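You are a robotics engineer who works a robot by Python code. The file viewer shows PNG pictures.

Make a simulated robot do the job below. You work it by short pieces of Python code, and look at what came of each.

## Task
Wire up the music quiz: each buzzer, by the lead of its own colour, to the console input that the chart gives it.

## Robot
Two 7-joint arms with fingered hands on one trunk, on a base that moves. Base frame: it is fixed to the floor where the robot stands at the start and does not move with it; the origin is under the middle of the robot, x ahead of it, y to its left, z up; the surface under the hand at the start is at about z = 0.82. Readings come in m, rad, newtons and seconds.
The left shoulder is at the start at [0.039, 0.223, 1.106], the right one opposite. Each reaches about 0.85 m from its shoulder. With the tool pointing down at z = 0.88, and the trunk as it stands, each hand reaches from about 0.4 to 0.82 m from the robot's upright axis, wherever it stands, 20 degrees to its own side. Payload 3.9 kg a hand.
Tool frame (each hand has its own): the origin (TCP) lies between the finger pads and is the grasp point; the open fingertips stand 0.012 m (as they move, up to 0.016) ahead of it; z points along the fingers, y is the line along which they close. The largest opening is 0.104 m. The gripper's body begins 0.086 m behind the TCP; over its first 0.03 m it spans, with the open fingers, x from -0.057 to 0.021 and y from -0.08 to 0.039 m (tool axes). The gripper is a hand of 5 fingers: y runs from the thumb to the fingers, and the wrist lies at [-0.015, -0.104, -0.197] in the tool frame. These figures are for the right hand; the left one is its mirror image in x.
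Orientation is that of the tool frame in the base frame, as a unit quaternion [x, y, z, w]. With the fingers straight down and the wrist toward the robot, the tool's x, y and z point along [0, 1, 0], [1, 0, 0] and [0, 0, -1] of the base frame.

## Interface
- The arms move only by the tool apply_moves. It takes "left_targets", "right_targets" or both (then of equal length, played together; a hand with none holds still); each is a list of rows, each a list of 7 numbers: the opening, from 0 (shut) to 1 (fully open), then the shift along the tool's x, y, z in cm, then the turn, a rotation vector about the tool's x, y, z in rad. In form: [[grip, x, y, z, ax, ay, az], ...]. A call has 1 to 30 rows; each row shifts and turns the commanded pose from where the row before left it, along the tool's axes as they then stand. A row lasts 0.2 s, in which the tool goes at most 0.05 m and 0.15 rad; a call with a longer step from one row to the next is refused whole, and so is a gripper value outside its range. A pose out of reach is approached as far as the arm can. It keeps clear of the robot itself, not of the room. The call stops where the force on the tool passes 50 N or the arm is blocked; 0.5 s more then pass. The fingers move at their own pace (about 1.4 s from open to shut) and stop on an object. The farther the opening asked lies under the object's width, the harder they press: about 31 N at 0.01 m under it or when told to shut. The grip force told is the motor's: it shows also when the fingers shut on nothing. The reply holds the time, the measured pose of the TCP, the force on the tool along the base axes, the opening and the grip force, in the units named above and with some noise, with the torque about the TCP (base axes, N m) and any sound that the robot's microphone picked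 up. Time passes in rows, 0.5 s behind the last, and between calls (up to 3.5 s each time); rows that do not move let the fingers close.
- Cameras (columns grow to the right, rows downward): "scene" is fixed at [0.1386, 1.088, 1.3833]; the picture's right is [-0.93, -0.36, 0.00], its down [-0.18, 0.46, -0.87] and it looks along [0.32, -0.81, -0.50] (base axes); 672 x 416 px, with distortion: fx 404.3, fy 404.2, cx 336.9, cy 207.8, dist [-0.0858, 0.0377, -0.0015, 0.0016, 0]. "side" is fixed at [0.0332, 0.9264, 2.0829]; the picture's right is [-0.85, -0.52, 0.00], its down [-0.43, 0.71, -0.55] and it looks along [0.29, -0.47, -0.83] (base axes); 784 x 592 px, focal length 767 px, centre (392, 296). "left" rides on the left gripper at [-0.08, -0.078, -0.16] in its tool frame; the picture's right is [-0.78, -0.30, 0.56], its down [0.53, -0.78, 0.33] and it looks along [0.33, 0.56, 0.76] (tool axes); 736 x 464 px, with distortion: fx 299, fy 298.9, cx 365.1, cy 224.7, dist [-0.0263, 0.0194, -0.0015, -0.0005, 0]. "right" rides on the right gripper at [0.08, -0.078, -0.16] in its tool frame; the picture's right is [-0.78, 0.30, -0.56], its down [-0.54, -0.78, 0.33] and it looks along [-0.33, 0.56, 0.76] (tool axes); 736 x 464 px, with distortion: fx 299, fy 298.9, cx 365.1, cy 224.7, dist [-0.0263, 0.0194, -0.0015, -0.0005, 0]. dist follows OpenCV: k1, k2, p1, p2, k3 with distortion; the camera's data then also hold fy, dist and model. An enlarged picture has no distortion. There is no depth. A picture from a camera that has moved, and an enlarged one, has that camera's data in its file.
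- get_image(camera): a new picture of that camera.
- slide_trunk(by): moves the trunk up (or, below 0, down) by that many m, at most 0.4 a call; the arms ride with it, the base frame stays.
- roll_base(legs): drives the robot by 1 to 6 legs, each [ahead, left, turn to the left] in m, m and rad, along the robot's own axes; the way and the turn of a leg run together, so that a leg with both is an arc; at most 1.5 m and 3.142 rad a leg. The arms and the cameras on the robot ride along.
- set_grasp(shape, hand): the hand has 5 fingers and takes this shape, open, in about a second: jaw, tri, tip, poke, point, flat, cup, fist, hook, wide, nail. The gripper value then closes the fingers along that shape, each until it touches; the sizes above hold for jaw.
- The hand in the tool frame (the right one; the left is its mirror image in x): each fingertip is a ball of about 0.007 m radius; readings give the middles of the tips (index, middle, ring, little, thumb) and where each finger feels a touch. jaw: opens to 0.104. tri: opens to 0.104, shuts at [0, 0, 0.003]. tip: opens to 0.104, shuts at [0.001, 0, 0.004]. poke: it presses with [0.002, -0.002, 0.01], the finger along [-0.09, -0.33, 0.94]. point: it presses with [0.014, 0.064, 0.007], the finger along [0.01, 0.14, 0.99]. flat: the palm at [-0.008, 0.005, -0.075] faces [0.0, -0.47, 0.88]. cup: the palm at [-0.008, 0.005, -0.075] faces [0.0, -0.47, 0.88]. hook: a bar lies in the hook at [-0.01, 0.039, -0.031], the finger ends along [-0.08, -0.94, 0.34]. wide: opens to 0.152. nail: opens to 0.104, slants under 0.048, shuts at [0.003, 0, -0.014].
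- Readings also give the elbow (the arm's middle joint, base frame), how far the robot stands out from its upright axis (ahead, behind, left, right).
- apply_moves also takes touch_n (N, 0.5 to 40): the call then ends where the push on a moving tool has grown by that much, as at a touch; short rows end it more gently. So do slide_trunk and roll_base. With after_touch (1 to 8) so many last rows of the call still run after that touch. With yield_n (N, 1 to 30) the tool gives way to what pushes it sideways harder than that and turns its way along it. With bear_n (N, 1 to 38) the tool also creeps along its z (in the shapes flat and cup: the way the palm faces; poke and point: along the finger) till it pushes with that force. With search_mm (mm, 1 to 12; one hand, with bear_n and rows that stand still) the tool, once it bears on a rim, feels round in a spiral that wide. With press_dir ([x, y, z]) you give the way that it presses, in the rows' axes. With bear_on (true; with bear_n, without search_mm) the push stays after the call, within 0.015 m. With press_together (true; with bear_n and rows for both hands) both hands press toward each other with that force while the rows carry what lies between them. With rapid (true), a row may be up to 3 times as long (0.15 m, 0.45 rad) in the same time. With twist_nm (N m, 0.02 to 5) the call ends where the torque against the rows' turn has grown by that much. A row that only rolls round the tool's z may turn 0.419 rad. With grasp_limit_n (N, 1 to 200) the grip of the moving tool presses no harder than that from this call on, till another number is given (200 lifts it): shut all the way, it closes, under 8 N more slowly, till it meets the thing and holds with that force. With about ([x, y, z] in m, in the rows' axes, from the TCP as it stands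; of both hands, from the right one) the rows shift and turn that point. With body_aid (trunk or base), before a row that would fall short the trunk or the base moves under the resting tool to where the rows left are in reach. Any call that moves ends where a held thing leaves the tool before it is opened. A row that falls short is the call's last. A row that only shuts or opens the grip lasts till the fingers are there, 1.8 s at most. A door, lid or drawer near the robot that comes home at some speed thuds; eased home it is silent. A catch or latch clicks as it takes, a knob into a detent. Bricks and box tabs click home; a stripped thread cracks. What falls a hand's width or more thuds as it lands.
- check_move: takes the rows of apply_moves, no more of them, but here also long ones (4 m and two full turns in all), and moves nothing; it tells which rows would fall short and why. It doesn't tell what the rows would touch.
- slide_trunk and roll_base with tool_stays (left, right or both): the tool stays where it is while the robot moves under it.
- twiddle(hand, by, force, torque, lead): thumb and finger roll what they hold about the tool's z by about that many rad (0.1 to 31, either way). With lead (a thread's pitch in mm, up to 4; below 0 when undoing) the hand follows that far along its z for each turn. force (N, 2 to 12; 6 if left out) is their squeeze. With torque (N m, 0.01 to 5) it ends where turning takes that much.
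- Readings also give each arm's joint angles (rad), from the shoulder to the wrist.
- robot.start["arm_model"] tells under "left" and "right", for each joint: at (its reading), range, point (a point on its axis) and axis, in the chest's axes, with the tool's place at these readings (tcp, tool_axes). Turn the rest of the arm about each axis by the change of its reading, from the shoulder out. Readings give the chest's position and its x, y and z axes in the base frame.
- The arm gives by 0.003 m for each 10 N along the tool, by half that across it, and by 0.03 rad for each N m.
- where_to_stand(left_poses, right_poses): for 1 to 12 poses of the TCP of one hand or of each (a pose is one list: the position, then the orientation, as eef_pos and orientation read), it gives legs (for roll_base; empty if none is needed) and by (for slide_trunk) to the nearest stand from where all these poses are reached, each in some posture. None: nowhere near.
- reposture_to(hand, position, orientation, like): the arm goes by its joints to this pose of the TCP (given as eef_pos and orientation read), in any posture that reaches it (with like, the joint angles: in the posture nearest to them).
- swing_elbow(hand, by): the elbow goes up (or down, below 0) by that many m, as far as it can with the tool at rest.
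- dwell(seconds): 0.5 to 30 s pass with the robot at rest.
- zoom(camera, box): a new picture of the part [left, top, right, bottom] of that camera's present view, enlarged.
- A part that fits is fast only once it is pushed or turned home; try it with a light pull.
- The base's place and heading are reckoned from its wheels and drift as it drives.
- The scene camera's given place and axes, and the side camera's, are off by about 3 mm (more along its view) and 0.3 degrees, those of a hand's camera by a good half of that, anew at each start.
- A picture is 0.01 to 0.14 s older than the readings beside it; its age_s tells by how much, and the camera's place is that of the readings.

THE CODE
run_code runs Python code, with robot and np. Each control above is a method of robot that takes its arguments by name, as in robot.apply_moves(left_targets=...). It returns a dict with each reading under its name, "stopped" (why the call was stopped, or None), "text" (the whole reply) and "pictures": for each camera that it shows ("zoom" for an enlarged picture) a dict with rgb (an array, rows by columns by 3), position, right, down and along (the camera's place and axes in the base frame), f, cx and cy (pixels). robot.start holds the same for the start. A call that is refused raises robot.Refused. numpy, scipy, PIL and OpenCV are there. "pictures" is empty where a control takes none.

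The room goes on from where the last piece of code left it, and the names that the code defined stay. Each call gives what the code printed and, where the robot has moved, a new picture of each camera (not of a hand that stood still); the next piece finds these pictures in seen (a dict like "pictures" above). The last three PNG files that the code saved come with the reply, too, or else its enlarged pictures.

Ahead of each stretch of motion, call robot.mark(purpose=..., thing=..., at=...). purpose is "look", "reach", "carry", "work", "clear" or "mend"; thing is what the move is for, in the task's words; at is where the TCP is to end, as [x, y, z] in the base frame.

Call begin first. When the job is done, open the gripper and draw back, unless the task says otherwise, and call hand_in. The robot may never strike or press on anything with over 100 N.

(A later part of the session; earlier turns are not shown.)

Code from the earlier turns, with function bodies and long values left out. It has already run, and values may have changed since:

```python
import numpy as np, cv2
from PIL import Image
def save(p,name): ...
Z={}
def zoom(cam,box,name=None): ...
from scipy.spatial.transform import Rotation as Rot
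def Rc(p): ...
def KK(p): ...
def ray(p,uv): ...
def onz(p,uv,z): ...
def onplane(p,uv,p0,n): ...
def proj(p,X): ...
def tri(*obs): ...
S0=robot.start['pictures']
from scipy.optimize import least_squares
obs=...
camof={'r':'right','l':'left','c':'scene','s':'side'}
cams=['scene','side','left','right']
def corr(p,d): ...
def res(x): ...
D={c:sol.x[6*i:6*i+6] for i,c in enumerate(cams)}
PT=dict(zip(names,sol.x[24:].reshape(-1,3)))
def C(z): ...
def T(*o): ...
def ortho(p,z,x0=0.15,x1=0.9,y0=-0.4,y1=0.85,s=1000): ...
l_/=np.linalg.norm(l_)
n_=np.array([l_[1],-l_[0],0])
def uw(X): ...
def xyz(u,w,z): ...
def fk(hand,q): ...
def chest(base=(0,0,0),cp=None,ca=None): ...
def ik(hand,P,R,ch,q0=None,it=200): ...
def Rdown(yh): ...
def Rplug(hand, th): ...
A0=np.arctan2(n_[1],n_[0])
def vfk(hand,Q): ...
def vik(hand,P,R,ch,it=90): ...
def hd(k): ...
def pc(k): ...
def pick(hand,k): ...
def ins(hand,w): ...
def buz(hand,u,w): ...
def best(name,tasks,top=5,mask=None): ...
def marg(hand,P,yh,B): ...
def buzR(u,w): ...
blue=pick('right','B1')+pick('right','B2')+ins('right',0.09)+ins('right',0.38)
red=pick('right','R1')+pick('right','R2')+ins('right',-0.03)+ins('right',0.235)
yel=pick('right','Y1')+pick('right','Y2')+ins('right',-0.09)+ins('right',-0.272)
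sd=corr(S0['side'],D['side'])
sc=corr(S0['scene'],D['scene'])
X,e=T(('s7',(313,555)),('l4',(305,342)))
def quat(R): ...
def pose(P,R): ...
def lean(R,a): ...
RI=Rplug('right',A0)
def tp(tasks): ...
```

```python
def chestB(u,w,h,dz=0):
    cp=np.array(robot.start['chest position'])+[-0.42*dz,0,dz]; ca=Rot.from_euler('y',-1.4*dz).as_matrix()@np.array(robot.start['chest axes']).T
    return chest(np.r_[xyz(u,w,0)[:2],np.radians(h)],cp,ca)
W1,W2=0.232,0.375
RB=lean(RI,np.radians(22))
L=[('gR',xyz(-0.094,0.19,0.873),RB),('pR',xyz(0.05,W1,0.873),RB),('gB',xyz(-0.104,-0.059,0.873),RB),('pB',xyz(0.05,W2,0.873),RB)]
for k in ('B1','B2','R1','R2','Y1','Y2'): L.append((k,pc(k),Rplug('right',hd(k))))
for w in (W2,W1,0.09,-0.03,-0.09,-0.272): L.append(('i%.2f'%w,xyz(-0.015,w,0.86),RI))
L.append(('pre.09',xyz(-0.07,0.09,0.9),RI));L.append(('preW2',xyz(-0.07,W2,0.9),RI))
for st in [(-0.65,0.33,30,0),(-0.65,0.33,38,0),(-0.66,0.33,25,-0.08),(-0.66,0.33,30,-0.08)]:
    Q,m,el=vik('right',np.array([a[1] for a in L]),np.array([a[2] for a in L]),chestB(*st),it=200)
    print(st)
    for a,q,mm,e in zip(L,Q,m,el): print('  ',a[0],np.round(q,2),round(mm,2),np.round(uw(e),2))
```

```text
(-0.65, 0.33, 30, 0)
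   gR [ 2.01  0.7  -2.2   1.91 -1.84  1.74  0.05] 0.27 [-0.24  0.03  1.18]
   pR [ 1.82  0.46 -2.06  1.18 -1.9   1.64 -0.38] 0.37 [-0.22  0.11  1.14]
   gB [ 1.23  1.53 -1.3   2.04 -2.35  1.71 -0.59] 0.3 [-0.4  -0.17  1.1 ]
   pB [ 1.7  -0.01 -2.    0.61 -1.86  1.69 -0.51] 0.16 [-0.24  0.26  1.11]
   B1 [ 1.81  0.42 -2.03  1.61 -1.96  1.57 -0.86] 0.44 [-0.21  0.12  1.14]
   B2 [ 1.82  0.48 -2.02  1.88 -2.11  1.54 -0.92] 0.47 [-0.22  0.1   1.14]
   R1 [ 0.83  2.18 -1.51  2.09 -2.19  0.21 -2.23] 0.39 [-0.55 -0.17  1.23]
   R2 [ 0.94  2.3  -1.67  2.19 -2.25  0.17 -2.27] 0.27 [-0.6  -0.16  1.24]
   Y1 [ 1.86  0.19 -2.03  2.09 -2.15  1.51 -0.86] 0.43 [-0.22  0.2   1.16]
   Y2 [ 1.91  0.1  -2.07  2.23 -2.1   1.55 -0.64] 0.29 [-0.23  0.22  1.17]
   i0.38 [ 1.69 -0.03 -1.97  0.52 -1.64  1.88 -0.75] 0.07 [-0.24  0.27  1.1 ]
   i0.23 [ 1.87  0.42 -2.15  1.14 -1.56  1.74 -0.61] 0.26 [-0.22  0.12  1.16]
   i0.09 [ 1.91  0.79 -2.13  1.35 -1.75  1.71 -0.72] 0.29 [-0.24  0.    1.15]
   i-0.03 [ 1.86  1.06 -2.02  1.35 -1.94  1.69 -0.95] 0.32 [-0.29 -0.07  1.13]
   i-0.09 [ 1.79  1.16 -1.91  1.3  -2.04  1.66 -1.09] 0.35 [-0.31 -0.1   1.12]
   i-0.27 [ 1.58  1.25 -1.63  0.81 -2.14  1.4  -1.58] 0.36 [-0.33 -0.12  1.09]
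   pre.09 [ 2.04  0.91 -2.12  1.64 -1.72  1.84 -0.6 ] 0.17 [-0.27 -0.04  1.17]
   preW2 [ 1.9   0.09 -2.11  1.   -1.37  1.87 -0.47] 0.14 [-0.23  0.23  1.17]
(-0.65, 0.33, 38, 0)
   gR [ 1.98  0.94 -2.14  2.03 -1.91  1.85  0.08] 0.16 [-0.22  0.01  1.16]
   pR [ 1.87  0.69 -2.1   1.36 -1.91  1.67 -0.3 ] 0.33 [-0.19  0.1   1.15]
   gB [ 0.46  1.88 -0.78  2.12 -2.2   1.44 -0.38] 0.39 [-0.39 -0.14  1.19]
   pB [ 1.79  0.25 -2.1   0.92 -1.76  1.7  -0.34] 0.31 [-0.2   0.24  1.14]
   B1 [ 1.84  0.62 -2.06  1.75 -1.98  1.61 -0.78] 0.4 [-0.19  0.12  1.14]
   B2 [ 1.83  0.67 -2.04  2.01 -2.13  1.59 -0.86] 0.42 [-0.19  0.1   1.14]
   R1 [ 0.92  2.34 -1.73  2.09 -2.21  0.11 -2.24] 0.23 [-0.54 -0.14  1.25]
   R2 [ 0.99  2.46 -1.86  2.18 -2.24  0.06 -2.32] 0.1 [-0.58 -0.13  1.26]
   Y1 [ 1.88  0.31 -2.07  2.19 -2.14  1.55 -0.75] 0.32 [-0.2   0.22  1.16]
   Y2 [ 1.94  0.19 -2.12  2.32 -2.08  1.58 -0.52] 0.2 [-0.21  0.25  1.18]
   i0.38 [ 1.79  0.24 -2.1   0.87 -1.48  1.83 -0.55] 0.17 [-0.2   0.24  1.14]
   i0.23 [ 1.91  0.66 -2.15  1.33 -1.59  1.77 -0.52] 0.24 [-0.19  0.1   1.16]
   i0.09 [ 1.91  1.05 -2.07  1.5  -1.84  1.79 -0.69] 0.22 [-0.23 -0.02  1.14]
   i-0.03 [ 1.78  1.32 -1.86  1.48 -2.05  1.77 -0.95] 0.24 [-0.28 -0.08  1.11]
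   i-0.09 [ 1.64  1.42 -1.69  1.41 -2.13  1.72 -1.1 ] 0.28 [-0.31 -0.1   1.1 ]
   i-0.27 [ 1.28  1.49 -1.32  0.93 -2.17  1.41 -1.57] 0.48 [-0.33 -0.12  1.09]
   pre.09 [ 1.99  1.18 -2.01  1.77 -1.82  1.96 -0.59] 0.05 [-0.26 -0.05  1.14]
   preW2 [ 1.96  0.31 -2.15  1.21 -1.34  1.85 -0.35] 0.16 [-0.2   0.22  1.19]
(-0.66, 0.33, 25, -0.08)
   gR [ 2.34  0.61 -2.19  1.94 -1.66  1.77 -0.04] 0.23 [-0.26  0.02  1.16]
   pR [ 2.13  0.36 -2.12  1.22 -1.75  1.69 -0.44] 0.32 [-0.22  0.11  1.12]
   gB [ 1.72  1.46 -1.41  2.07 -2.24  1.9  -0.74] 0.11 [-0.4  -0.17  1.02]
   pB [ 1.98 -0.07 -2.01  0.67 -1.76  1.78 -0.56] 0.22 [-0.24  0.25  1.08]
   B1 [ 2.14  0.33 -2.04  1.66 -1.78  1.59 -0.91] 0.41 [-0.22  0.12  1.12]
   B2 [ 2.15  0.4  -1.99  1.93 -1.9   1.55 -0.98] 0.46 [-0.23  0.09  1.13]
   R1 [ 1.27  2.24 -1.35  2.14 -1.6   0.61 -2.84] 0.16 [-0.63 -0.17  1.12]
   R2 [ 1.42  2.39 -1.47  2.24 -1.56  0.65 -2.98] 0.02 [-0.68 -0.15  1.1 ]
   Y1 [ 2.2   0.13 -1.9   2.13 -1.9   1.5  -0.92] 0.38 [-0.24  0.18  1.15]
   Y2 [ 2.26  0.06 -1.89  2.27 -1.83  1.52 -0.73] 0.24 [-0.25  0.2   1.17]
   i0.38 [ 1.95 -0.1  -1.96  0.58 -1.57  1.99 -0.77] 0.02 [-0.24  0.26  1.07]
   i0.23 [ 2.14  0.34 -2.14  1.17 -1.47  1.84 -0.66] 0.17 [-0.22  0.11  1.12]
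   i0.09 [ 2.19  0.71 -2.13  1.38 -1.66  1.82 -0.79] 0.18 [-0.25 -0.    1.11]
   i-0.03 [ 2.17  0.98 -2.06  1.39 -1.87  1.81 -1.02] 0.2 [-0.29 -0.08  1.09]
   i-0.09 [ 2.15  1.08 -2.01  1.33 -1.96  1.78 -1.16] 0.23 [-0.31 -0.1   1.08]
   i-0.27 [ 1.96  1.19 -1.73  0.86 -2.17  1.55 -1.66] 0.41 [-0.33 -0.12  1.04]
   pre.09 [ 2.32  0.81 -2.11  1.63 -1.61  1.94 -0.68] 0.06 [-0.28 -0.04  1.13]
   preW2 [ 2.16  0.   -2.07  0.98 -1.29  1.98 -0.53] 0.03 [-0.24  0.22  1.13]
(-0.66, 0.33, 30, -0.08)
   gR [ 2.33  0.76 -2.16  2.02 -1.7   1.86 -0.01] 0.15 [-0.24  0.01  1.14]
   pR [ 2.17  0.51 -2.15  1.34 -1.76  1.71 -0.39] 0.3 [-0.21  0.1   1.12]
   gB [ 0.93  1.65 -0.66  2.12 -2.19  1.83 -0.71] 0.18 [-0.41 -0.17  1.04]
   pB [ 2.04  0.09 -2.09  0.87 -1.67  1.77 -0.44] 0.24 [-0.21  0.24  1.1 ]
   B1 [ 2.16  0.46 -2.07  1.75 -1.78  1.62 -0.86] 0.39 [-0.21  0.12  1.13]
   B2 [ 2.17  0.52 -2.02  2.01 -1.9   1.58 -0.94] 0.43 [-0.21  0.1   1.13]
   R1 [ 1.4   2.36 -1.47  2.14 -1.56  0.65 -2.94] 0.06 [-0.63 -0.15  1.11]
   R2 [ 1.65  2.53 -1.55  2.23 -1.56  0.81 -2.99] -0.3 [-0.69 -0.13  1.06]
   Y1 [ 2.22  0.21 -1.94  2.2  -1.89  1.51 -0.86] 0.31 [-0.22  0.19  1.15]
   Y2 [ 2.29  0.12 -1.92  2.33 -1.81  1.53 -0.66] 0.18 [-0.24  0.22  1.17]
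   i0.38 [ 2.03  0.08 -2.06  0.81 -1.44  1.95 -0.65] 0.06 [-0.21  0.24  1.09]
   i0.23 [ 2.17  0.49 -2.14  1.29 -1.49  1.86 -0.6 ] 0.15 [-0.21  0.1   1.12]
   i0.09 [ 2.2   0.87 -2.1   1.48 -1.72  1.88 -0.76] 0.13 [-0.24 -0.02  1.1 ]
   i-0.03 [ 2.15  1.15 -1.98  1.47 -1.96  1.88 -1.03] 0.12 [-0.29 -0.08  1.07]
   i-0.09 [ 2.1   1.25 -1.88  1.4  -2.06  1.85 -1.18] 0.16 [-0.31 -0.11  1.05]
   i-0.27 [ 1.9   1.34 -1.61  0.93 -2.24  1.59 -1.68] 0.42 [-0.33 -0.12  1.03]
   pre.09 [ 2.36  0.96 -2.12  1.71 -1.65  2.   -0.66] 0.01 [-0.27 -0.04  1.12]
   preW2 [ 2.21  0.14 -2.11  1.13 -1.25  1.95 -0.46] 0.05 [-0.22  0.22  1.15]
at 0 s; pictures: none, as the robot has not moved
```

```python
from scipy.spatial.transform import Slerp
ST={'r':robot.start}
def upd(r): ST['r']=r; return r
def cur(hand):
    r=ST['r']; return np.array(r[hand+'_eef_pos'],float),Rot.from_quat(r[hand+'_orientation']).as_matrix()
def path(P0,R0,g0,wps,step=0.04,rstep=0.12,blend=0.04,N=None,ease=True):
    """wps: list of (P,R,g). smooth path with rounded corners -> list of poses"""
    Ps=[np.array(P0,float)]+[np.array(w[0],float) for w in wps]; Rs=[R0]+[w[1] for w in wps]; gs=[g0]+[w[2] for w in wps]
    seg=[max(np.linalg.norm(Ps[i+1]-Ps[i]),Rot.from_matrix(Rs[i].T@Rs[i+1]).magnitude()*step/rstep,1e-5) for i in range(len(wps))]
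    s=np.r_[0,np.cumsum(seg)]; sl=Slerp(s,Rot.from_matrix(np.array(Rs))); Ps=np.array(Ps)
    def lin(t): 
        t=min(max(t,0),s[-1]); return np.array([np.interp(t,s,Ps[:,k]) for k in range(3)]),sl(t)
    def at(t):
        for i in range(1,len(s)-1):
            b=min(blend,0.48*seg[i-1],0.48*seg[i])
            if abs(t-s[i])<b:
                a=(t-s[i]+b)/(2*b); (p0,r0),(p1,r1),(p2,r2)=lin(s[i]-b),lin(s[i]),lin(s[i]+b)
                v0=(r1.inv()*r0).as_rotvec(); v2=(r1.inv()*r2).as_rotvec()
                return (1-a)**2*p0+2*a*(1-a)*p1+a*a*p2,(r1*Rot.from_rotvec((1-a)**2*v0+a*a*v2)).as_matrix()
        p,r=lin(t); return p,r.as_matrix()
    def prof(N):
        v=np.ones(N)
        if ease:
            k=np.arange(N); v=np.minimum(1,np.minimum((k+1)/2.5,(N-k)/3.2))
        return v/v.sum()
    if N is None:
        N=1
        while prof(N).max()*s[-1]>step*1.0001: N+=1
    ts=np.cumsum(prof(N))*s[-1]
    return [at(t)+(float(np.interp(t,s,gs)),) for t in ts]
def torows(P,R,poses):
    rows=[]
    for p,r,g in poses:
        rows.append([float(np.clip(g,0,1))]+[float(x) for x in R.T@(p-P)*100]+[float(x) for x in Rot.from_matrix(R.T@r).as_rotvec()]); P,R=p,r
    return rows
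GR={'left':1.0,'right':1.0}
def plan(hand,wps,**k):
    P,R=cur(hand); return torows(P,R,path(P,R,GR[hand],wps,**k))
def brief(r,hand):
    P=np.array(r[hand+'_eef_pos']);print(hand,'t',r['time'],'stop',r['stopped'],'pos',P,'uwz',uw(toT(P)),'F',r[hand+'_wrist_force'],'Tq',r[hand+'_ft_torque'],'w',r[hand+'_gripper_width'],'gf',r[hand+'_grasp_force'],'q',r[hand+'_joint angles'])
    keys=set(r.keys())
    for ln in r['text'].split('\n'):
        if ln.split(':')[0] not in robot.start.keys() and not ln.startswith(('left_','right_')): print('   >',ln)
def do(hand,rows,**k):
    r=upd(robot.apply_moves(**{hand+'_targets':rows},**k)); GR[hand]=rows[-1][0]; brief(r,hand); return r
def chk(hand,rows): t=robot.check_move(**{hand+'_targets':rows})['text'].split('\n')[0]; print(len(rows),t); return t.startswith('every')
# odometry frame <-> true frame
DR={'R':np.eye(3),'t':np.zeros(3)}
def toO(X): return DR['R']@np.array(X)+DR['t']
def toT(X): return DR['R'].T@(np.array(X)-DR['t'])
def RO(R): return DR['R']@R
def leg_to(x,y,h):
    x0,y0,h0=ST['r']['robot x, y, heading']; th=h-h0
    d=Rot.from_euler('z',-h0).apply([x-x0,y-y0,0])[:2]
    if abs(th)<1e-6: return [float(d[0]),float(d[1]),0.]
    V=np.array([[np.sin(th),-(1-np.cos(th))],[1-np.cos(th),np.sin(th)]])/th
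    v=np.linalg.solve(V,d); return [float(v[0]),float(v[1]),float(th)]
SA=np.r_[xyz(-0.655,0.325,0)[:2],np.radians(33)]
print(SA,leg_to(*SA))
RzA=Rot.from_euler('z',SA[2]).as_matrix()
cR=np.array([0.5267,0.3975,0]); yawR=np.radians(10.1); cB=np.array([0.5645,0.1488,0]); yawB=np.radians(15.6)
LE=np.radians(22)
preP=cR+[0,0,1.0]-0.05*n_; preR=lean(Rplug('right',yawR),LE)
pP=RzA.T@(preP-np.r_[SA[:2],0]); pR=RzA.T@preR; print(pP)
rowsR=plan('right',[(pP,pR,0.93)]); N=len(rowsR)
rowsL=plan('left',[(np.array([0.27,0.60,1.10]),Rdown(np.radians(50)),1)],N=N)
print(N,robot.check_move(left_targets=rowsL,right_targets=rowsR)['text'])
p=zoom('left',[0,200,160,330])
```

```text
[-0.0495  0.4222  0.576 ] [0.07716672086599086, 0.4274476931900275, 0.5759586531581288]
[ 0.4234 -0.3157  1.    ]
19 every row is in reach
left fingertips at the last pose, as now bent (base frame): [[0.31, 0.64, 1.098], [0.298, 0.652, 1.097], [0.286, 0.663, 1.101], [0.272, 0.671, 1.12], [0.231, 0.554, 1.098]]
right fingertips at the last pose, as now bent (base frame): [[0.407, -0.373, 1.0], [0.393, -0.368, 0.992], [0.377, -0.361, 0.99], [0.358, -0.351, 1.001], [0.447, -0.263, 0.998]]
at 0 s; pictures: scene, side, 050_zoom.png
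```

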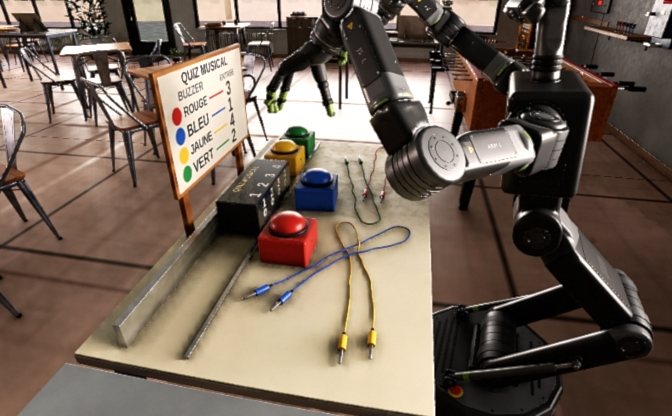

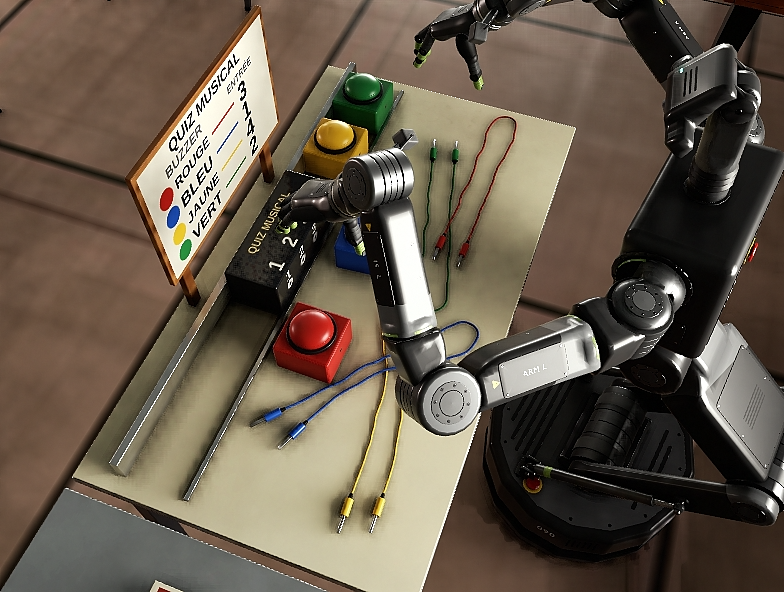

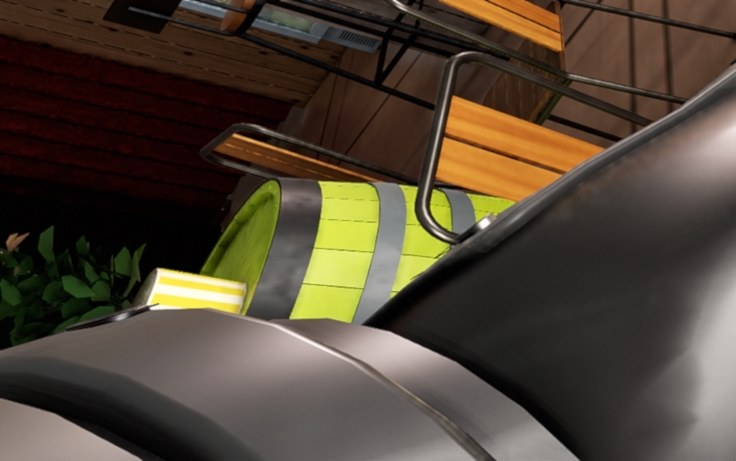

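```python
robot.mark(purpose='reach',thing='red buzzer',at=[float(v) for v in preP])
upd(robot.set_grasp(shape='wide',hand='right'))
rowsR=plan('right',[(pP,pR,0.93)]); N=len(rowsR)
rowsL=plan('left',[(np.array([0.27,0.57,1.10]),Rdown(np.radians(50)),1)],N=N)
r=upd(robot.apply_moves(left_targets=rowsL,right_targets=rowsR)); GR['right']=0.93; brief(r,'right'); brief(r,'left')
if r['stopped'] is None:
    r=upd(robot.roll_base(legs=[leg_to(*SA)])); print(r['text'])
```

```text
right t 6.0 stop None pos [ 0.424  -0.3166  0.9999] uwz [-0.3298 -0.49    0.9999] F [-0.5, 0.8, -0.5] Tq [0.02, 0.01, 0.04] w 0.1404 gf 0.0 q [2.433, 0.735, -2.258, 2.086, -1.522, 1.861, 0.044]
   > left joints allow a turn about the tool's z of: [1.92, -2.793]
   > right joints allow a turn about the tool's z of: [3.491, -1.222]
left t 6.0 stop None pos [0.2682 0.5689 1.0989] uwz [-0.3153  0.409   1.0989] F [-0.3, 0.3, 0.0] Tq [0.01, -0.01, -0.02] w 0.1037 gf 0.2 q [1.642, 1.908, -0.862, 2.032, 1.34, -1.794, 0.867]
   > left joints allow a turn about the tool's z of: [1.92, -2.793]
   > right joints allow a turn about the tool's z of: [3.491, -1.222]
time: 9.2
left_eef_pos: [-0.1515, 1.0564, 1.0983]
left_orientation: [0.051, 0.999, 0.002, 0.003]
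left_wrist_force: [-0.3, -0.4, 0.5]
left_ft_torque: [0.01, 0.0, -0.01]
left_gripper_width: 0.1037
left_grasp_force: 0.1
left_shape: jaw
left_fingertips: [[-0.0058, 0.0576, 0.0033], [0.0114, 0.0596, 0.0038], [0.0271, 0.0597, -0.0002], [0.0431, 0.0567, -0.0194], [0.0, -0.0593, 0.0026]]
left_joint angles: [1.642, 1.908, -0.864, 2.03, 1.34, -1.794, 0.867]
left_elbow: [-0.4001, 0.8515, 1.1219]
right_eef_pos: [0.4746, 0.4116, 1.0011]
right_orientation: [0.976, 0.097, 0.192, -0.02]
right_wrist_force: [0.5, -0.3, 0.4]
right_ft_torque: [0.02, 0.02, 0.0]
right_gripper_width: 0.1404
right_grasp_force: 0.1
right_shape: wide
right_fingertips: [[0.0059, 0.0783, -0.0103], [-0.011, 0.0789, -0.0069], [-0.0267, 0.0769, -0.0122], [-0.046, 0.0731, -0.034], [-0.0002, -0.0783, -0.0095]]
right_joint angles: [2.431, 0.737, -2.257, 2.084, -1.518, 1.859, 0.045]
right_elbow: [0.38, 0.2075, 1.2726]
trunk travel left (down, up): [-0.226, 0.166]
robot x, y, heading: [-0.0531, 0.4339, 0.596]
stands out: [0.462, 0.405, 0.652, 0.506]
chest position: [-0.0563, 0.4356, 1.1105]
chest axes: [[0.8238, 0.5581, -0.099], [-0.561, 0.8278, -0.0017], [0.081, 0.057, 0.9951]]
at 9 s; pictures: scene, right, left, side
```

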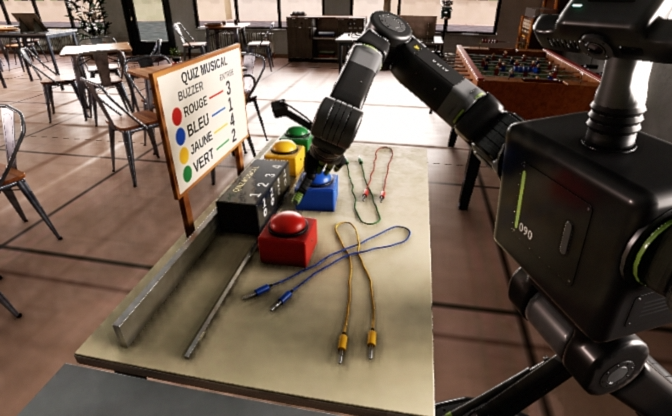

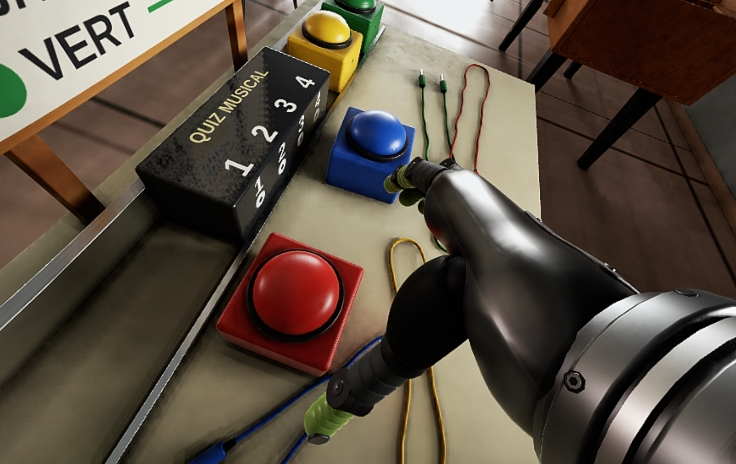

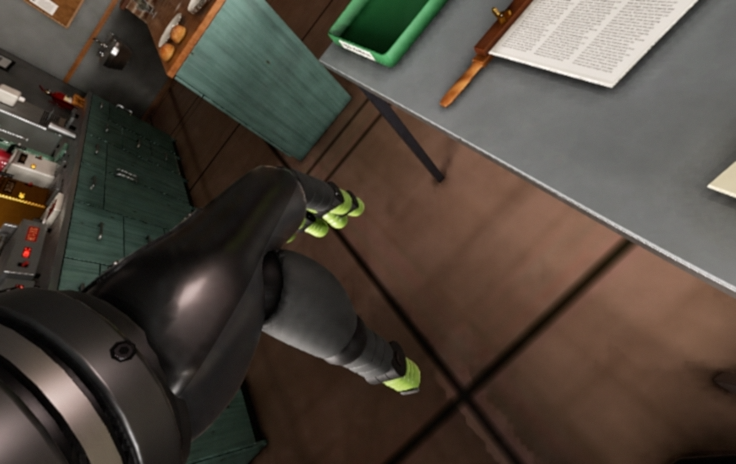

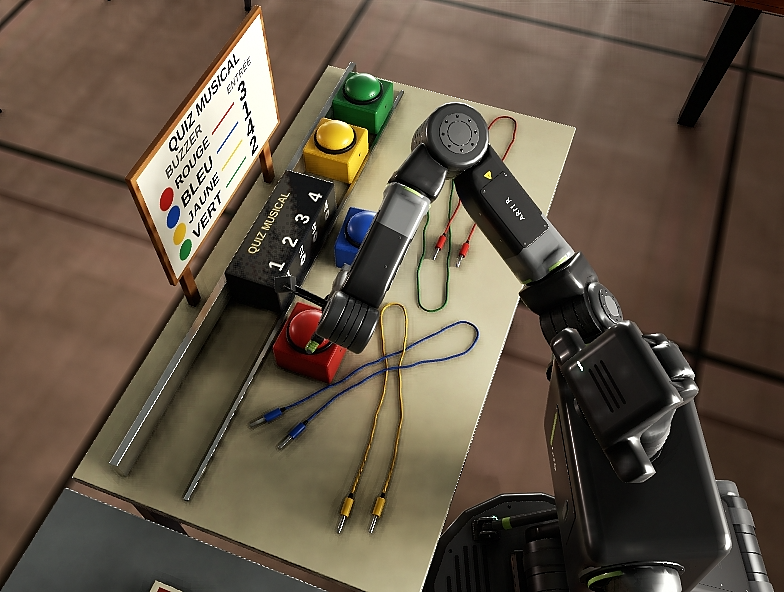

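```python
p=zoom('right',[235,85,345,215],'r5')
p=zoom('right',[200,220,380,390],'r6')
p=zoom('right',[335,30,495,130],'r7')
```

```text
at 9 s; pictures: 056_zoom.png, 057_zoom.png, 058_zoom.png
```

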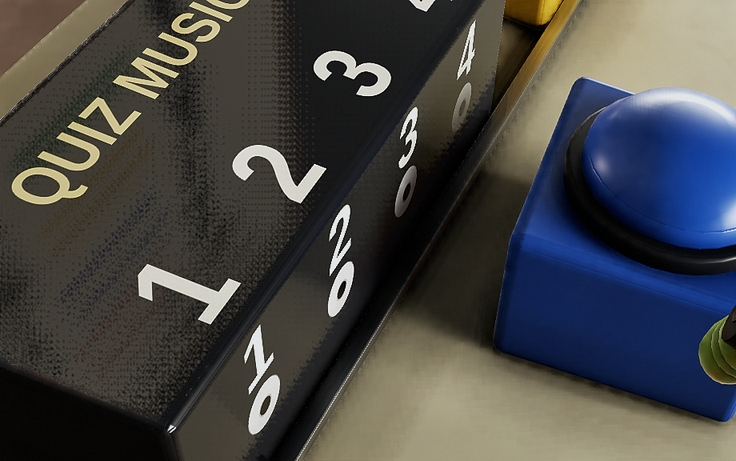

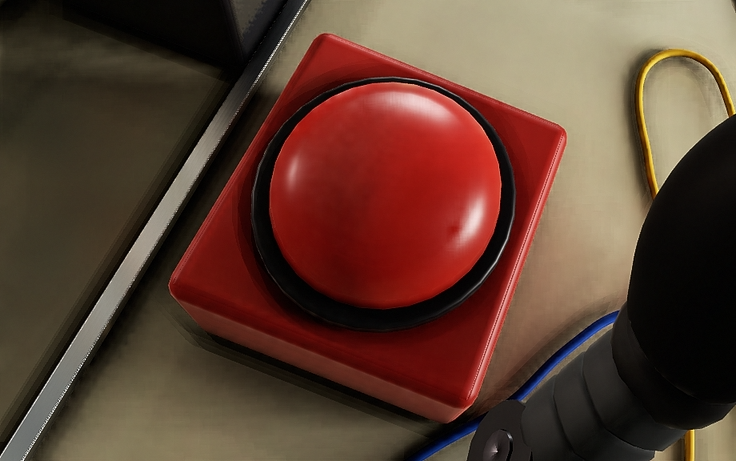

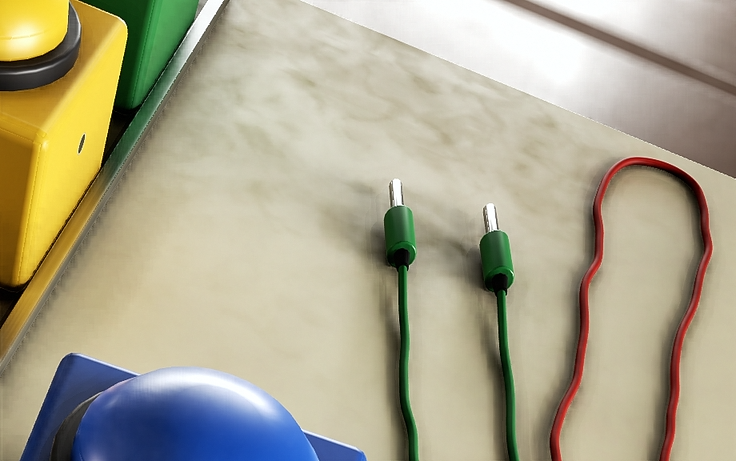

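```python
META={z:(camof[z[0]],0,0) for z in Z}
for z in ('r5','r6','r7'): META[z]=('right',1,1)
obs['j1'].append(('r5',(264.5,404)));obs['j2'].append(('r5',(341,289.5)));obs['j3'].append(('r5',(406,191.5)));obs['j4'].append(('r5',(462,107)))
obs['bY'].append(('r7',(82,144)));obs['G1t'].append(('r7',(395,181)));obs['G2t'].append(('r7',(489,206)))
obs['cr1']=[('l3',(161,198)),('c5',(171,219)),('s1',(276,461)),('r6',(168,288))]
obs['cr2']=[('l3',(298,425)),('c5',(414,248)),('s1',(412,512)),('r6',(469,408))]
obs['cr3']=[('l3',(520,265)),('c5',(476,123)),('s1',(469,393)),('r6',(567,129))]
obs['cr4']=[('l3',(345,46)),('c5',(252,99)),('s1',(338,349)),('r6',(323,33))]
def corr2(p,cam,d,dr=None,sh=None):
    if cam in('scene','side'): return corr(p,d)
    R=Rc(p); dd=np.r_[R@d[:3],R@d[3:]]
    if sh is not None: dd=dd+sh
    q=corr(p,dd)
    if dr is not None:   # odometry -> true
        Rz=Rot.from_euler('z',dr[2]).as_matrix(); c=np.array([0.55,0.2,0])
        q['position']=Rz@(q['position']-c)+c+[dr[0],dr[1],0]
        for k in('right','down','along'): q[k]=Rz@q[k]
    return q
def BA(verbose=True):
    global D,DRS,PT,SH
    names=list(obs); used={z for n in names for z,_ in obs[n]}
    stands=sorted({META[z][1] for z in used if META[z][1]>0}); shots=sorted({(META[z][0],META[z][2]) for z in used if META[z][0] in('left','right')})
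    X0=np.array([PT[n] if n in PT else tri(*[(Z[z],uv) for z,uv in obs[n]])[0] for n in names])
    a=24+3*len(stands); b=a+6*len(shots)
    def un(x): return {c:x[6*i:6*i+6] for i,c in enumerate(cams)},{s:x[24+3*i:27+3*i] for i,s in enumerate(stands)},{s:x[a+6*i:a+6*i+6] for i,s in enumerate(shots)},x[b:].reshape(-1,3)
    byz={z:([i for i,n in enumerate(names) for zz,_ in obs[n] if zz==z],np.array([uv for n in names for zz,uv in obs[n] if zz==z],float)) for z in used}
    sig=np.array([0.7 if n[0] in 'jb' else (5. if n[0]=='c' else 1.5) for n in names])
    def res(x):
        D,Dr,Sh,X=un(x); r=[]
        for z,(idx,uv) in byz.items():
            c,s,sh=META[z]; p=corr2(Z[z],c,D[c],Dr.get(s),Sh.get((c,sh)))
            r+=list(((np.atleast_2d(proj(p,X[idx]))-uv)/sig[idx,None]).ravel())
        for c in cams:
            k=1 if c in('scene','side') else 0.6
            r+=list(D[c][:3]/(0.002*k))+list(D[c][3:]/(0.0035*k))
        for s in Sh.values(): r+=list(s[:3]/0.0003)+list(s[3:]/0.001)
        for s in Dr.values(): r+=list(s/[0.02,0.02,0.03])
        zs=X[[names.index(k) for k in('j1','j2','j3','j4','bB','bR','bY','bG')],2]; r+=list((zs-zs.mean())/0.0002)
        return np.array(r)
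    sol=least_squares(res,np.r_[np.zeros(b),X0.ravel()],x_scale=0.001,loss='soft_l1')
    D,DRS,SH,X=un(sol.x); PT=dict(zip(names,X))
    for c in cams: print(c,D[c][:3]*1000,np.degrees(D[c][3:]))
    for s in DRS: print('stand',s,DRS[s][:2]*1000,np.degrees(DRS[s][2]))
    if verbose:
        for n in names: print(n,PT[n],[tuple(np.round(proj(C(z),PT[n])-uv,1).tolist()) for z,uv in obs[n]])
def C(z):
    c,s,sh=META[z]; return corr2(Z[z],c,D[c],DRS.get(s),SH.get((c,sh)))
def setdrift(dr):
    Rz=Rot.from_euler('z',dr[2]).as_matrix(); c=np.array([0.55,0.2,0]); t=c+[dr[0],dr[1],0]-Rz@c
    DR['R']=Rz.T; DR['t']=-Rz.T@t
BA()
```

```text
scene [ 1.3541 -0.7966 -0.3101] [-0.4283 -0.0325 -0.1061]
side [-0.4372  1.225  -0.0563] [ 0.0713 -0.0269  0.004 ]
left [-0.3629  0.1944  1.031 ] [-0.1609 -0.0828 -0.0955]
right [ 0.481   0.5852 -0.7101] [ 0.01   -0.0071 -0.0011]
stand 1 [  4.57   -11.8878] -0.7687824049019759
j1 [0.6379 0.3155 0.8605] [(0.4, -0.4), (0.4, 0.1), (0.1, 0.1), (0.2, 0.8), (-0.1, 0.3)]
j2 [0.6493 0.2566 0.8605] [(-0.2, 0.1), (0.0, -0.1), (-0.2, 0.6), (0.1, -0.1), (0.1, -0.3)]
j3 [0.6607 0.1976 0.8605] [(0.1, 0.2), (-0.1, 0.4), (-0.1, 0.4), (0.2, -1.9), (-0.1, -0.1)]
j4 [0.6721 0.1383 0.8604] [(0.2, -0.2), (-0.1, 0.0), (0.4, -0.4), (-0.1, 0.3)]
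bB [0.5114 0.1341 0.8605] [(-0.1, 0.2), (-0.2, -0.5), (0.2, 0.3)]
bR [0.4724 0.3882 0.8604] [(0.0, 0.3), (-0.2, -0.5), (-0.1, 0.1)]
bY [ 0.706  -0.039   0.8604] [(0.0, 0.0), (-0.2, -0.7), (0.0, 0.5), (0.1, -0.1)]
bG [ 0.7362 -0.1959  0.8604] [(-0.4, -0.4), (0.3, 0.0), (0.0, -0.3)]
B1t [0.5374 0.5859 0.8253] [(-0.6, -0.1), (0.6, 0.1)]
B2t [0.4693 0.5934 0.8252] [(-0.5, -0.1), (0.5, 0.1)]
Y1t [0.2998 0.6609 0.8246] [(-0.2, -0.1), (0.2, 0.1)]
Y2t [0.2551 0.6332 0.8246] [(0.0, 0.0), (-0.0, -0.0)]
B1c [0.503  0.5254 0.8265] [(0.1, 0.0), (-0.1, -0.0)]
B2c [0.4553 0.5252 0.8267] [(0.5, 0.1), (-0.5, -0.1)]
Y1c [0.3167 0.5943 0.8272] [(0.7, 0.3), (-0.8, -0.2)]
Y2c [0.2714 0.5659 0.8267] [(0.8, 0.4), (-0.8, -0.2)]
R1t [0.4413 0.0997 0.8242] [(-0.9, 0.1), (0.3, -0.1), (0.1, 0.4)]
R2t [0.3907 0.0907 0.8249] [(-0.9, 0.7), (0.1, -0.5), (0.2, 0.5)]
R1c [0.4533 0.0314 0.8274] [(-1.4, -0.2), (-0.0, 1.1)]
R2c [0.4035 0.0221 0.8267] [(-0.8, -0.0), (0.1, 0.6)]
G1t [ 0.6054 -0.1935  0.8265] [(-0.1, -0.4), (0.0, 0.5), (-0.4, -0.5), (0.3, -0.2), (0.2, 0.0)]
G2t [ 0.5603 -0.2149  0.8262] [(0.4, -0.0), (-0.7, 0.2), (-0.1, 0.1), (0.1, -0.1)]
G1c [ 0.5738 -0.1296  0.828 ] [(0.2, 0.1), (0.0, -0.3)]
G2c [ 0.5293 -0.1499  0.8282] [(-0.0, -0.0), (-0.0, 0.0)]
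railF [ 0.7486 -0.2975  0.8239] [(0.1, -0.0), (-0.4, -0.1), (-0.2, 0.3)]
cr1 [0.5696 0.4596 0.8882] [(-1.9, -0.4), (1.6, 1.0), (-0.6, 0.7), (0.2, -1.1)]
cr2 [0.4649 0.4407 0.8865] [(-2.5, -0.5), (0.5, 2.8), (-2.0, -2.5), (2.8, -0.8)]
cr3 [0.4838 0.3357 0.8856] [(0.0, -1.3), (-1.3, 0.6), (-0.9, -1.3), (2.8, 1.7)]
cr4 [0.5891 0.3548 0.8859] [(-0.5, 1.0), (1.2, 1.2), (-0.7, -0.8), (-0.4, -1.6)]
at 9 s; pictures: none, as the robot has not moved
```

```python
setdrift(DRS[1])
def mark(pur,thing,P): robot.mark(purpose=pur,thing=thing,at=[round(float(v),4) for v in P])
def W(P,R,g): return (toO(P),RO(R),g)
cR=np.mean([PT['cr%d'%i] for i in (1,2,3,4)],0)*[1,1,0]; print(cR,uw(cR))
gP=cR+0.002*n_+[0,0,0.872]; gR=lean(Rplug('right',yawR),LE)
rows=plan('right',[W(gP-0.018*n_+[0,0,0.06],gR,0.93),W(gP,gR,0.93)],step=0.03)
rows+=[[0.66,0,0,0,0,0,0]]
if chk('right',rows):
    mark('reach','red buzzer',toO(gP)); r=do('right',rows)
    print(r['right_fingertips'])
```

```text
[0.5269 0.3977 0.    ] [-0.0937  0.1919  0.    ]
8 every row is in reach
right t 12.1 stop None pos [0.5211 0.4071 0.8717] uwz [-0.0926  0.1896  0.8717] F [0.4, -2.7, 2.3] Tq [-0.04, 0.03, 0.07] w 0.1207 gf 5.0 q [2.117, 0.738, -2.337, 1.958, -1.792, 1.681, 0.098]
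   > right joints allow a turn about the tool's z of: [3.491, -1.396]
[[0.0066, 0.0617, 0.0009], [-0.0109, 0.0632, 0.0009], [-0.0266, 0.0606, -0.0005], [-0.0429, 0.0691, -0.0278], [-0.0014, -0.0681, -0.0041]]
at 12 s; pictures: scene, right, side
```

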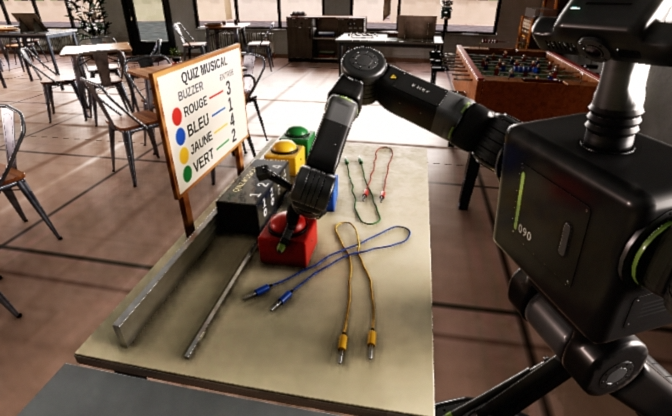

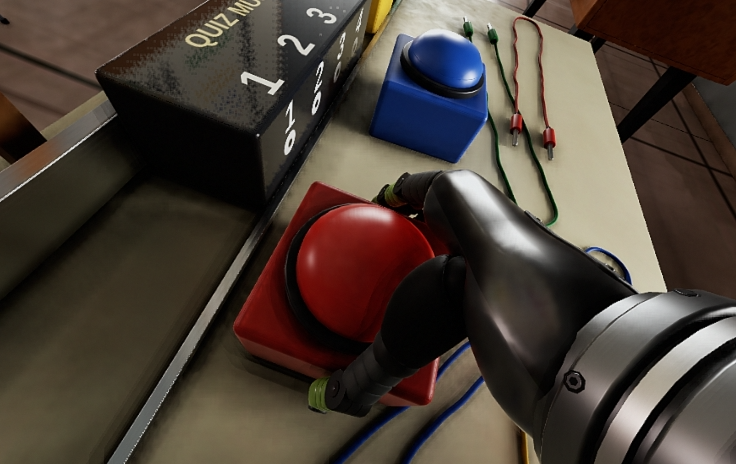

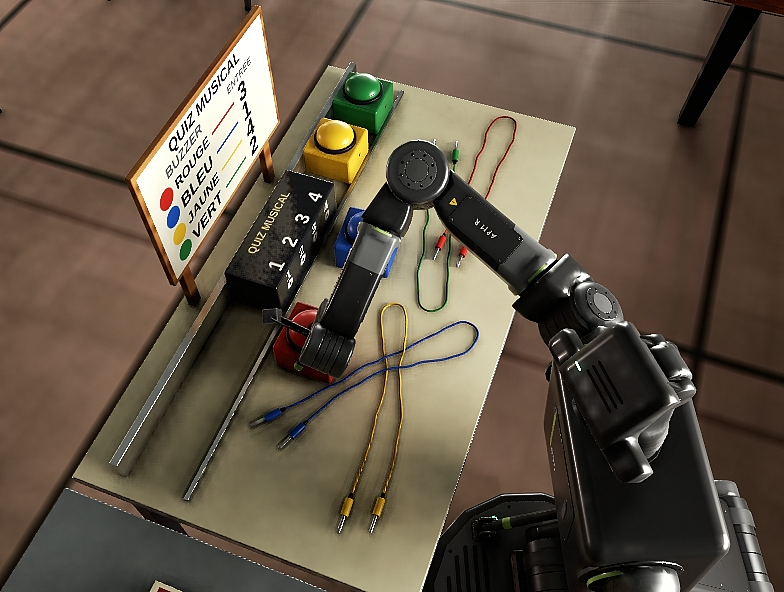

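```python
print(r['text'])
q=robot.get_image(camera='right'); print(q['text'])
p=zoom('right',[270,330,420,440]); p=zoom('scene',[250,180,350,270]); 
```

```text
time: 12.1
left_eef_pos: [-0.1511, 1.0571, 1.0997]
left_orientation: [0.051, 0.999, 0.002, 0.002]
left_wrist_force: [0.0, -0.4, 0.4]
left_ft_torque: [-0.01, -0.01, -0.04]
left_gripper_width: 0.1037
left_grasp_force: 0.1
left_shape: jaw
left_fingertips: [[-0.0058, 0.0576, 0.0033], [0.0114, 0.0596, 0.0038], [0.0271, 0.0597, -0.0002], [0.0431, 0.0567, -0.0194], [0.0, -0.0593, 0.0026]]
left_joint angles: [1.644, 1.904, -0.852, 2.026, 1.342, -1.803, 0.864]
left_elbow: [-0.3969, 0.8509, 1.1212]
right_eef_pos: [0.5211, 0.4071, 0.8717]
right_orientation: [0.977, 0.094, 0.191, -0.017]
right_wrist_force: [0.4, -2.7, 2.3]
right_ft_torque: [-0.04, 0.03, 0.07]
right_gripper_width: 0.1207
right_grasp_force: 5.0
right_shape: wide
right_fingertips: [[0.0066, 0.0617, 0.0009], [-0.0109, 0.0632, 0.0009], [-0.0266, 0.0606, -0.0005], [-0.0429, 0.0691, -0.0278], [-0.0014, -0.0681, -0.0041]]
right_touch: [[0.0066, 0.0522, -0.0184], -, [-0.0297, 0.0521, -0.0323], [-0.0429, 0.0515, -0.0387], [-0.0029, -0.0576, -0.0219]]
right_joint angles: [2.117, 0.738, -2.337, 1.958, -1.792, 1.681, 0.098]
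right_elbow: [0.4145, 0.2275, 1.2005]
right joints allow a turn about the tool's z of: [3.491, -1.396]
trunk travel left (down, up): [-0.226, 0.166]
robot x, y, heading: [-0.0531, 0.4338, 0.596]
stands out: [0.498, 0.406, 0.651, 0.51]
chest position: [-0.0549, 0.4344, 1.1066]
chest axes: [[0.8237, 0.5578, -0.1018], [-0.5608, 0.8279, -0.0009], [0.0837, 0.0578, 0.9948]]
taken
at 12 s; pictures: 063_zoom.png, 064_zoom.png
```

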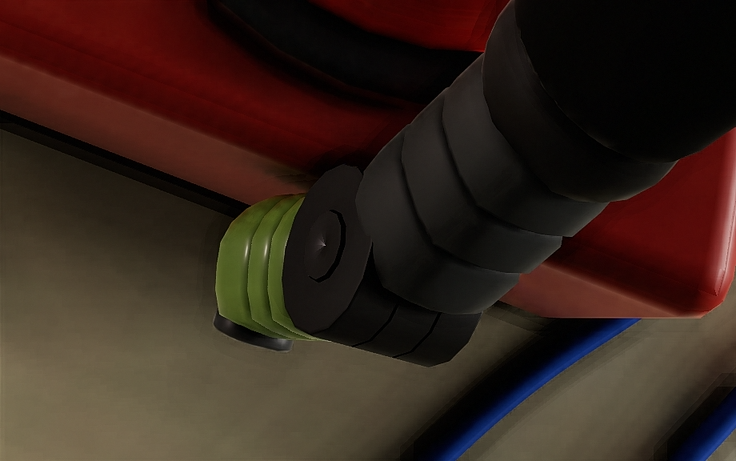

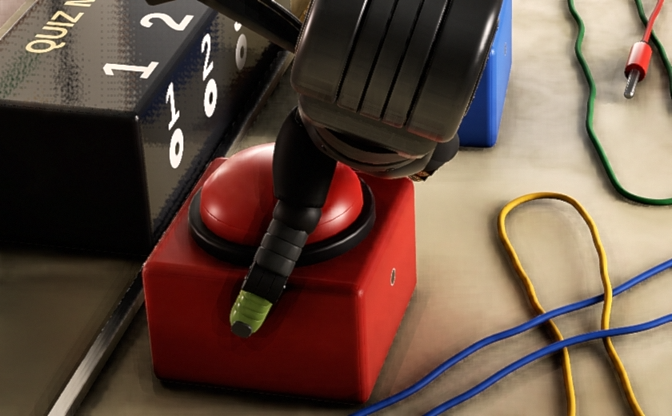

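```python
r=upd(robot.dwell(seconds=0.5)); brief(r,'right'); print(r['right_fingertips'],r.get('right_touch'))
```

```text
right t 12.6 stop None pos [0.5209 0.407  0.8722] uwz [-0.0928  0.1895  0.8722] F [-1.9, -2.4, 4.4] Tq [-0.02, -0.03, 0.09] w 0.1156 gf 7.9 q [2.117, 0.738, -2.337, 1.958, -1.792, 1.681, 0.099]
[[0.0062, 0.0619, 0.0009], [-0.0113, 0.0602, 0.0025], [-0.0269, 0.0597, -0.0016], [-0.0429, 0.0691, -0.0278], [0.0, -0.0662, -0.0029]] [[0.0074, 0.0521, -0.0171], None, [-0.029, 0.0519, -0.0318], [-0.0436, 0.0527, -0.0383], [-0.0012, -0.0583, -0.0202]]
at 13 s; pictures: scene, right, side
```

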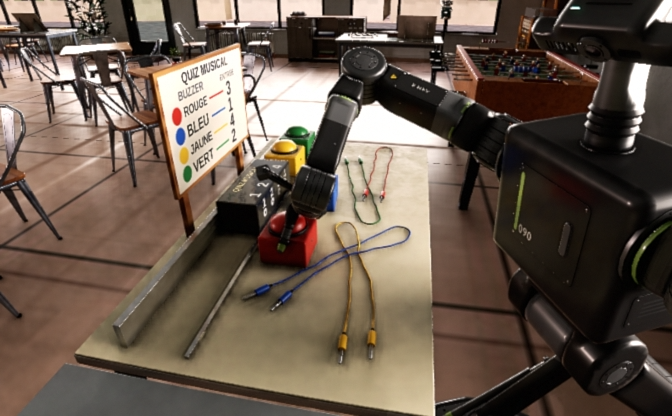

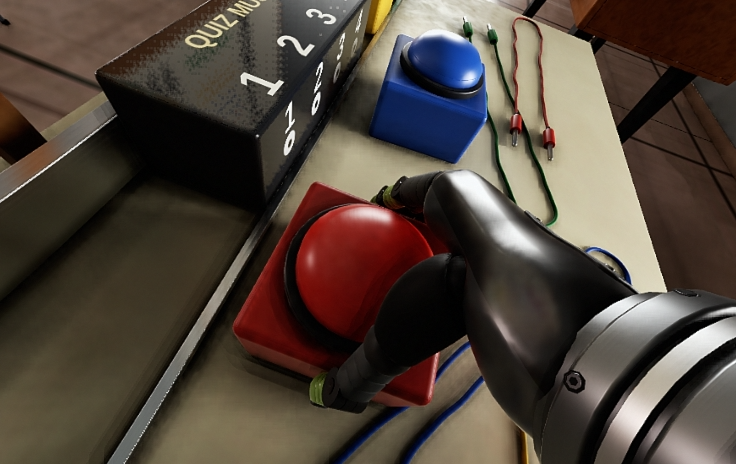

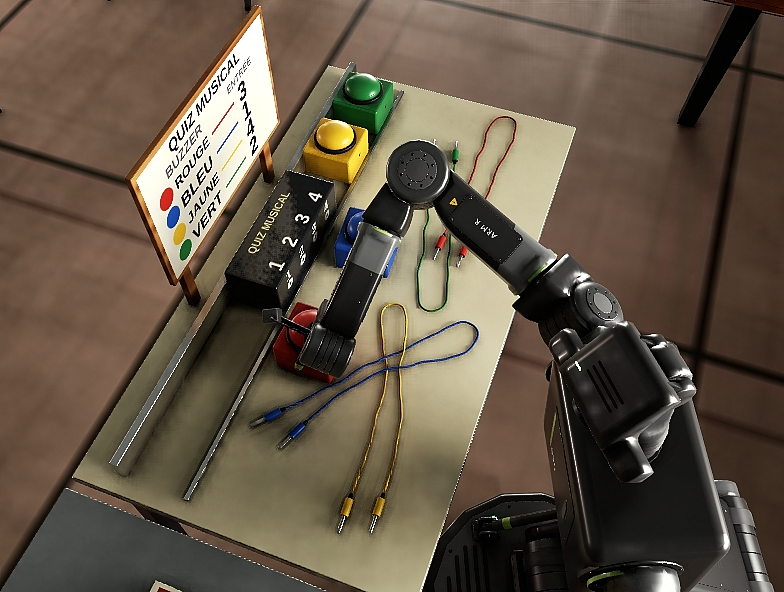

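```python
P,R=cur('right')
mark('carry','red buzzer',toO(xyz(0.056,W1,0.872)))
rows=plan('right',[(P+[0,0,0.022],R,0.64)],step=0.007)
r=do('right',rows); print(r['right_fingertips'],r.get('right_touch'))
p=zoom('scene',[240,175,350,275],'c7')
```

```text
right t 14.2 stop None pos [0.5226 0.4083 0.8903] uwz [-0.0908  0.1904  0.8903] F [-0.2, -0.4, -8.0] Tq [-0.09, -0.07, -0.05] w 0.1078 gf 20.6 q [2.157, 0.747, -2.32, 1.963, -1.766, 1.714, 0.072]
   > right joints allow a turn about the tool's z of: [3.491, -2.618]
[[0.0059, 0.0581, 0.0036], [-0.0107, 0.0581, 0.0038], [-0.0279, 0.0566, 0.0014], [-0.0432, 0.0648, -0.0252], [-0.0001, -0.0615, 0.0003]] [[0.0051, 0.0541, 0.0029], [-0.0106, 0.0538, 0.0027], [-0.0284, 0.0532, -0.0007], None, [-0.0003, -0.0558, -0.0053]]
at 14 s; pictures: scene, right, side, 068_zoom.png
```

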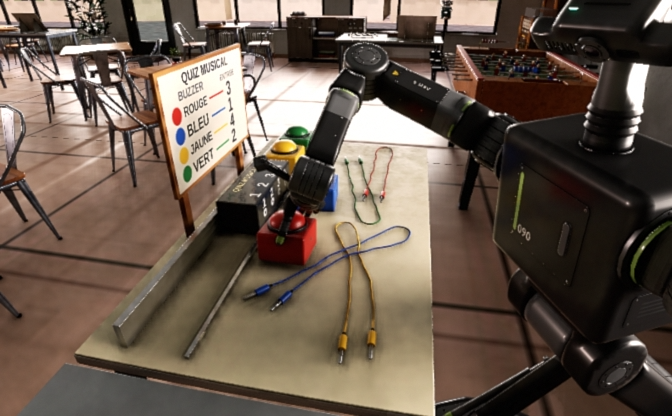

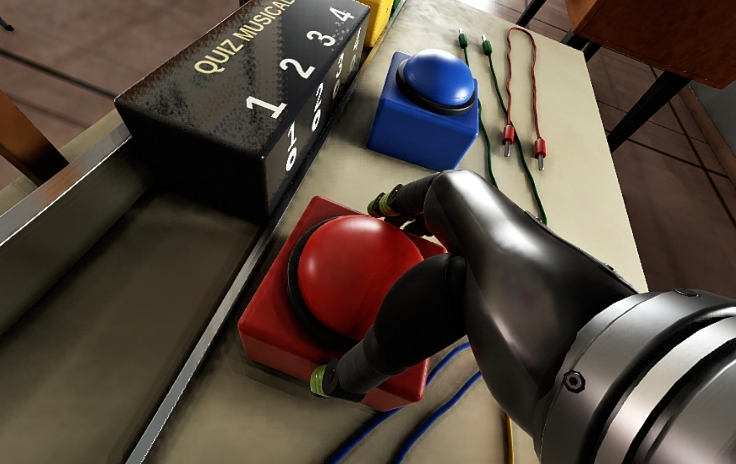

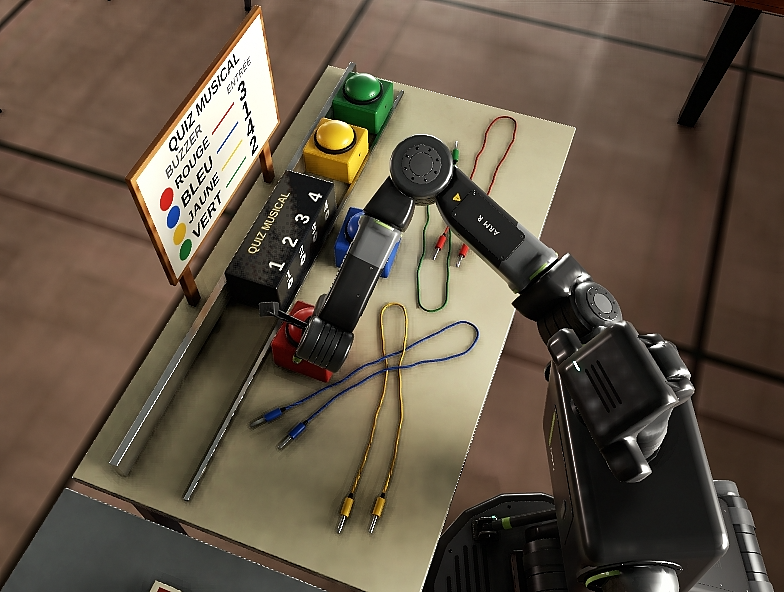

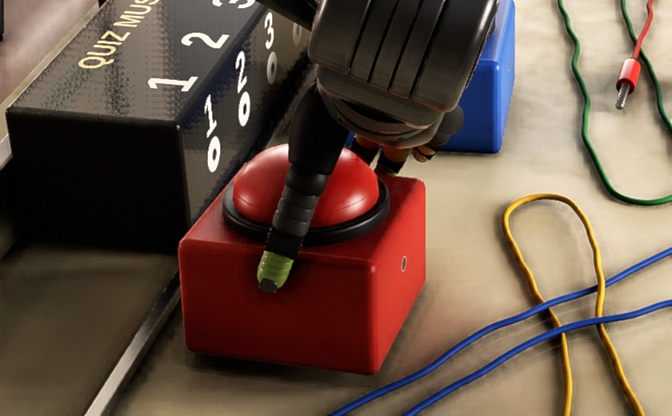

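```python
p=zoom('right',[220,185,460,425],'r8'); META['r8']=('right',1,2); META['c7']=('scene',0,0)
def boxedges(c,R,h=(0.055,0.055,0.034)):
    V=np.array([[i,j,k] for i in(-1,1) for j in(-1,1) for k in(-1,1)])*h
    E=[(a,b) for a in range(8) for b in range(a+1,8) if np.sum(V[a]!=V[b])==1]
    return [(c+R@V[a],c+R@V[b]) for a,b in E]
def draw(z,segs=(),pts=(),name=None,col=(0,255,255),p=None):
    p=C(z) if p is None else p; im=p['rgb'].copy()
    for a,b in segs:
        u=proj(p,[a,b]); cv2.line(im,tuple(np.round(u[0]*16).astype(int).tolist()),tuple(np.round(u[1]*16).astype(int).tolist()),col,1,cv2.LINE_AA,4)
    for a in pts:
        u=proj(p,a); cv2.drawMarker(im,tuple(np.round(u).astype(int).tolist()),(255,0,255),cv2.MARKER_CROSS,10,1)
    Image.fromarray(im).save(name or z+'_o.png')
P,R=cur('right')
tips=[toT(P+R@np.array(t)) for t in ST['r']['right_fingertips']]
tch=[toT(P+R@np.array(t)) for t in ST['r']['right_touch'] if t is not None]
print([uw(t) for t in tch])
Rb=Rot.from_euler('z',yawR).as_matrix()
for z in('c7','r8'): draw(z,boxedges(cR+[0,0,0.854+0.007],Rb),tips+[PT['bR']+[0,0,0.007]])
```

```text
[array([-0.0858,  0.1363,  0.8898]), array([-0.1004,  0.1367,  0.884 ]), array([-0.1182,  0.1376,  0.8804]), array([-0.0923,  0.2463,  0.8948])]
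at 14 s; pictures: c7_o.png, r8_o.png
```

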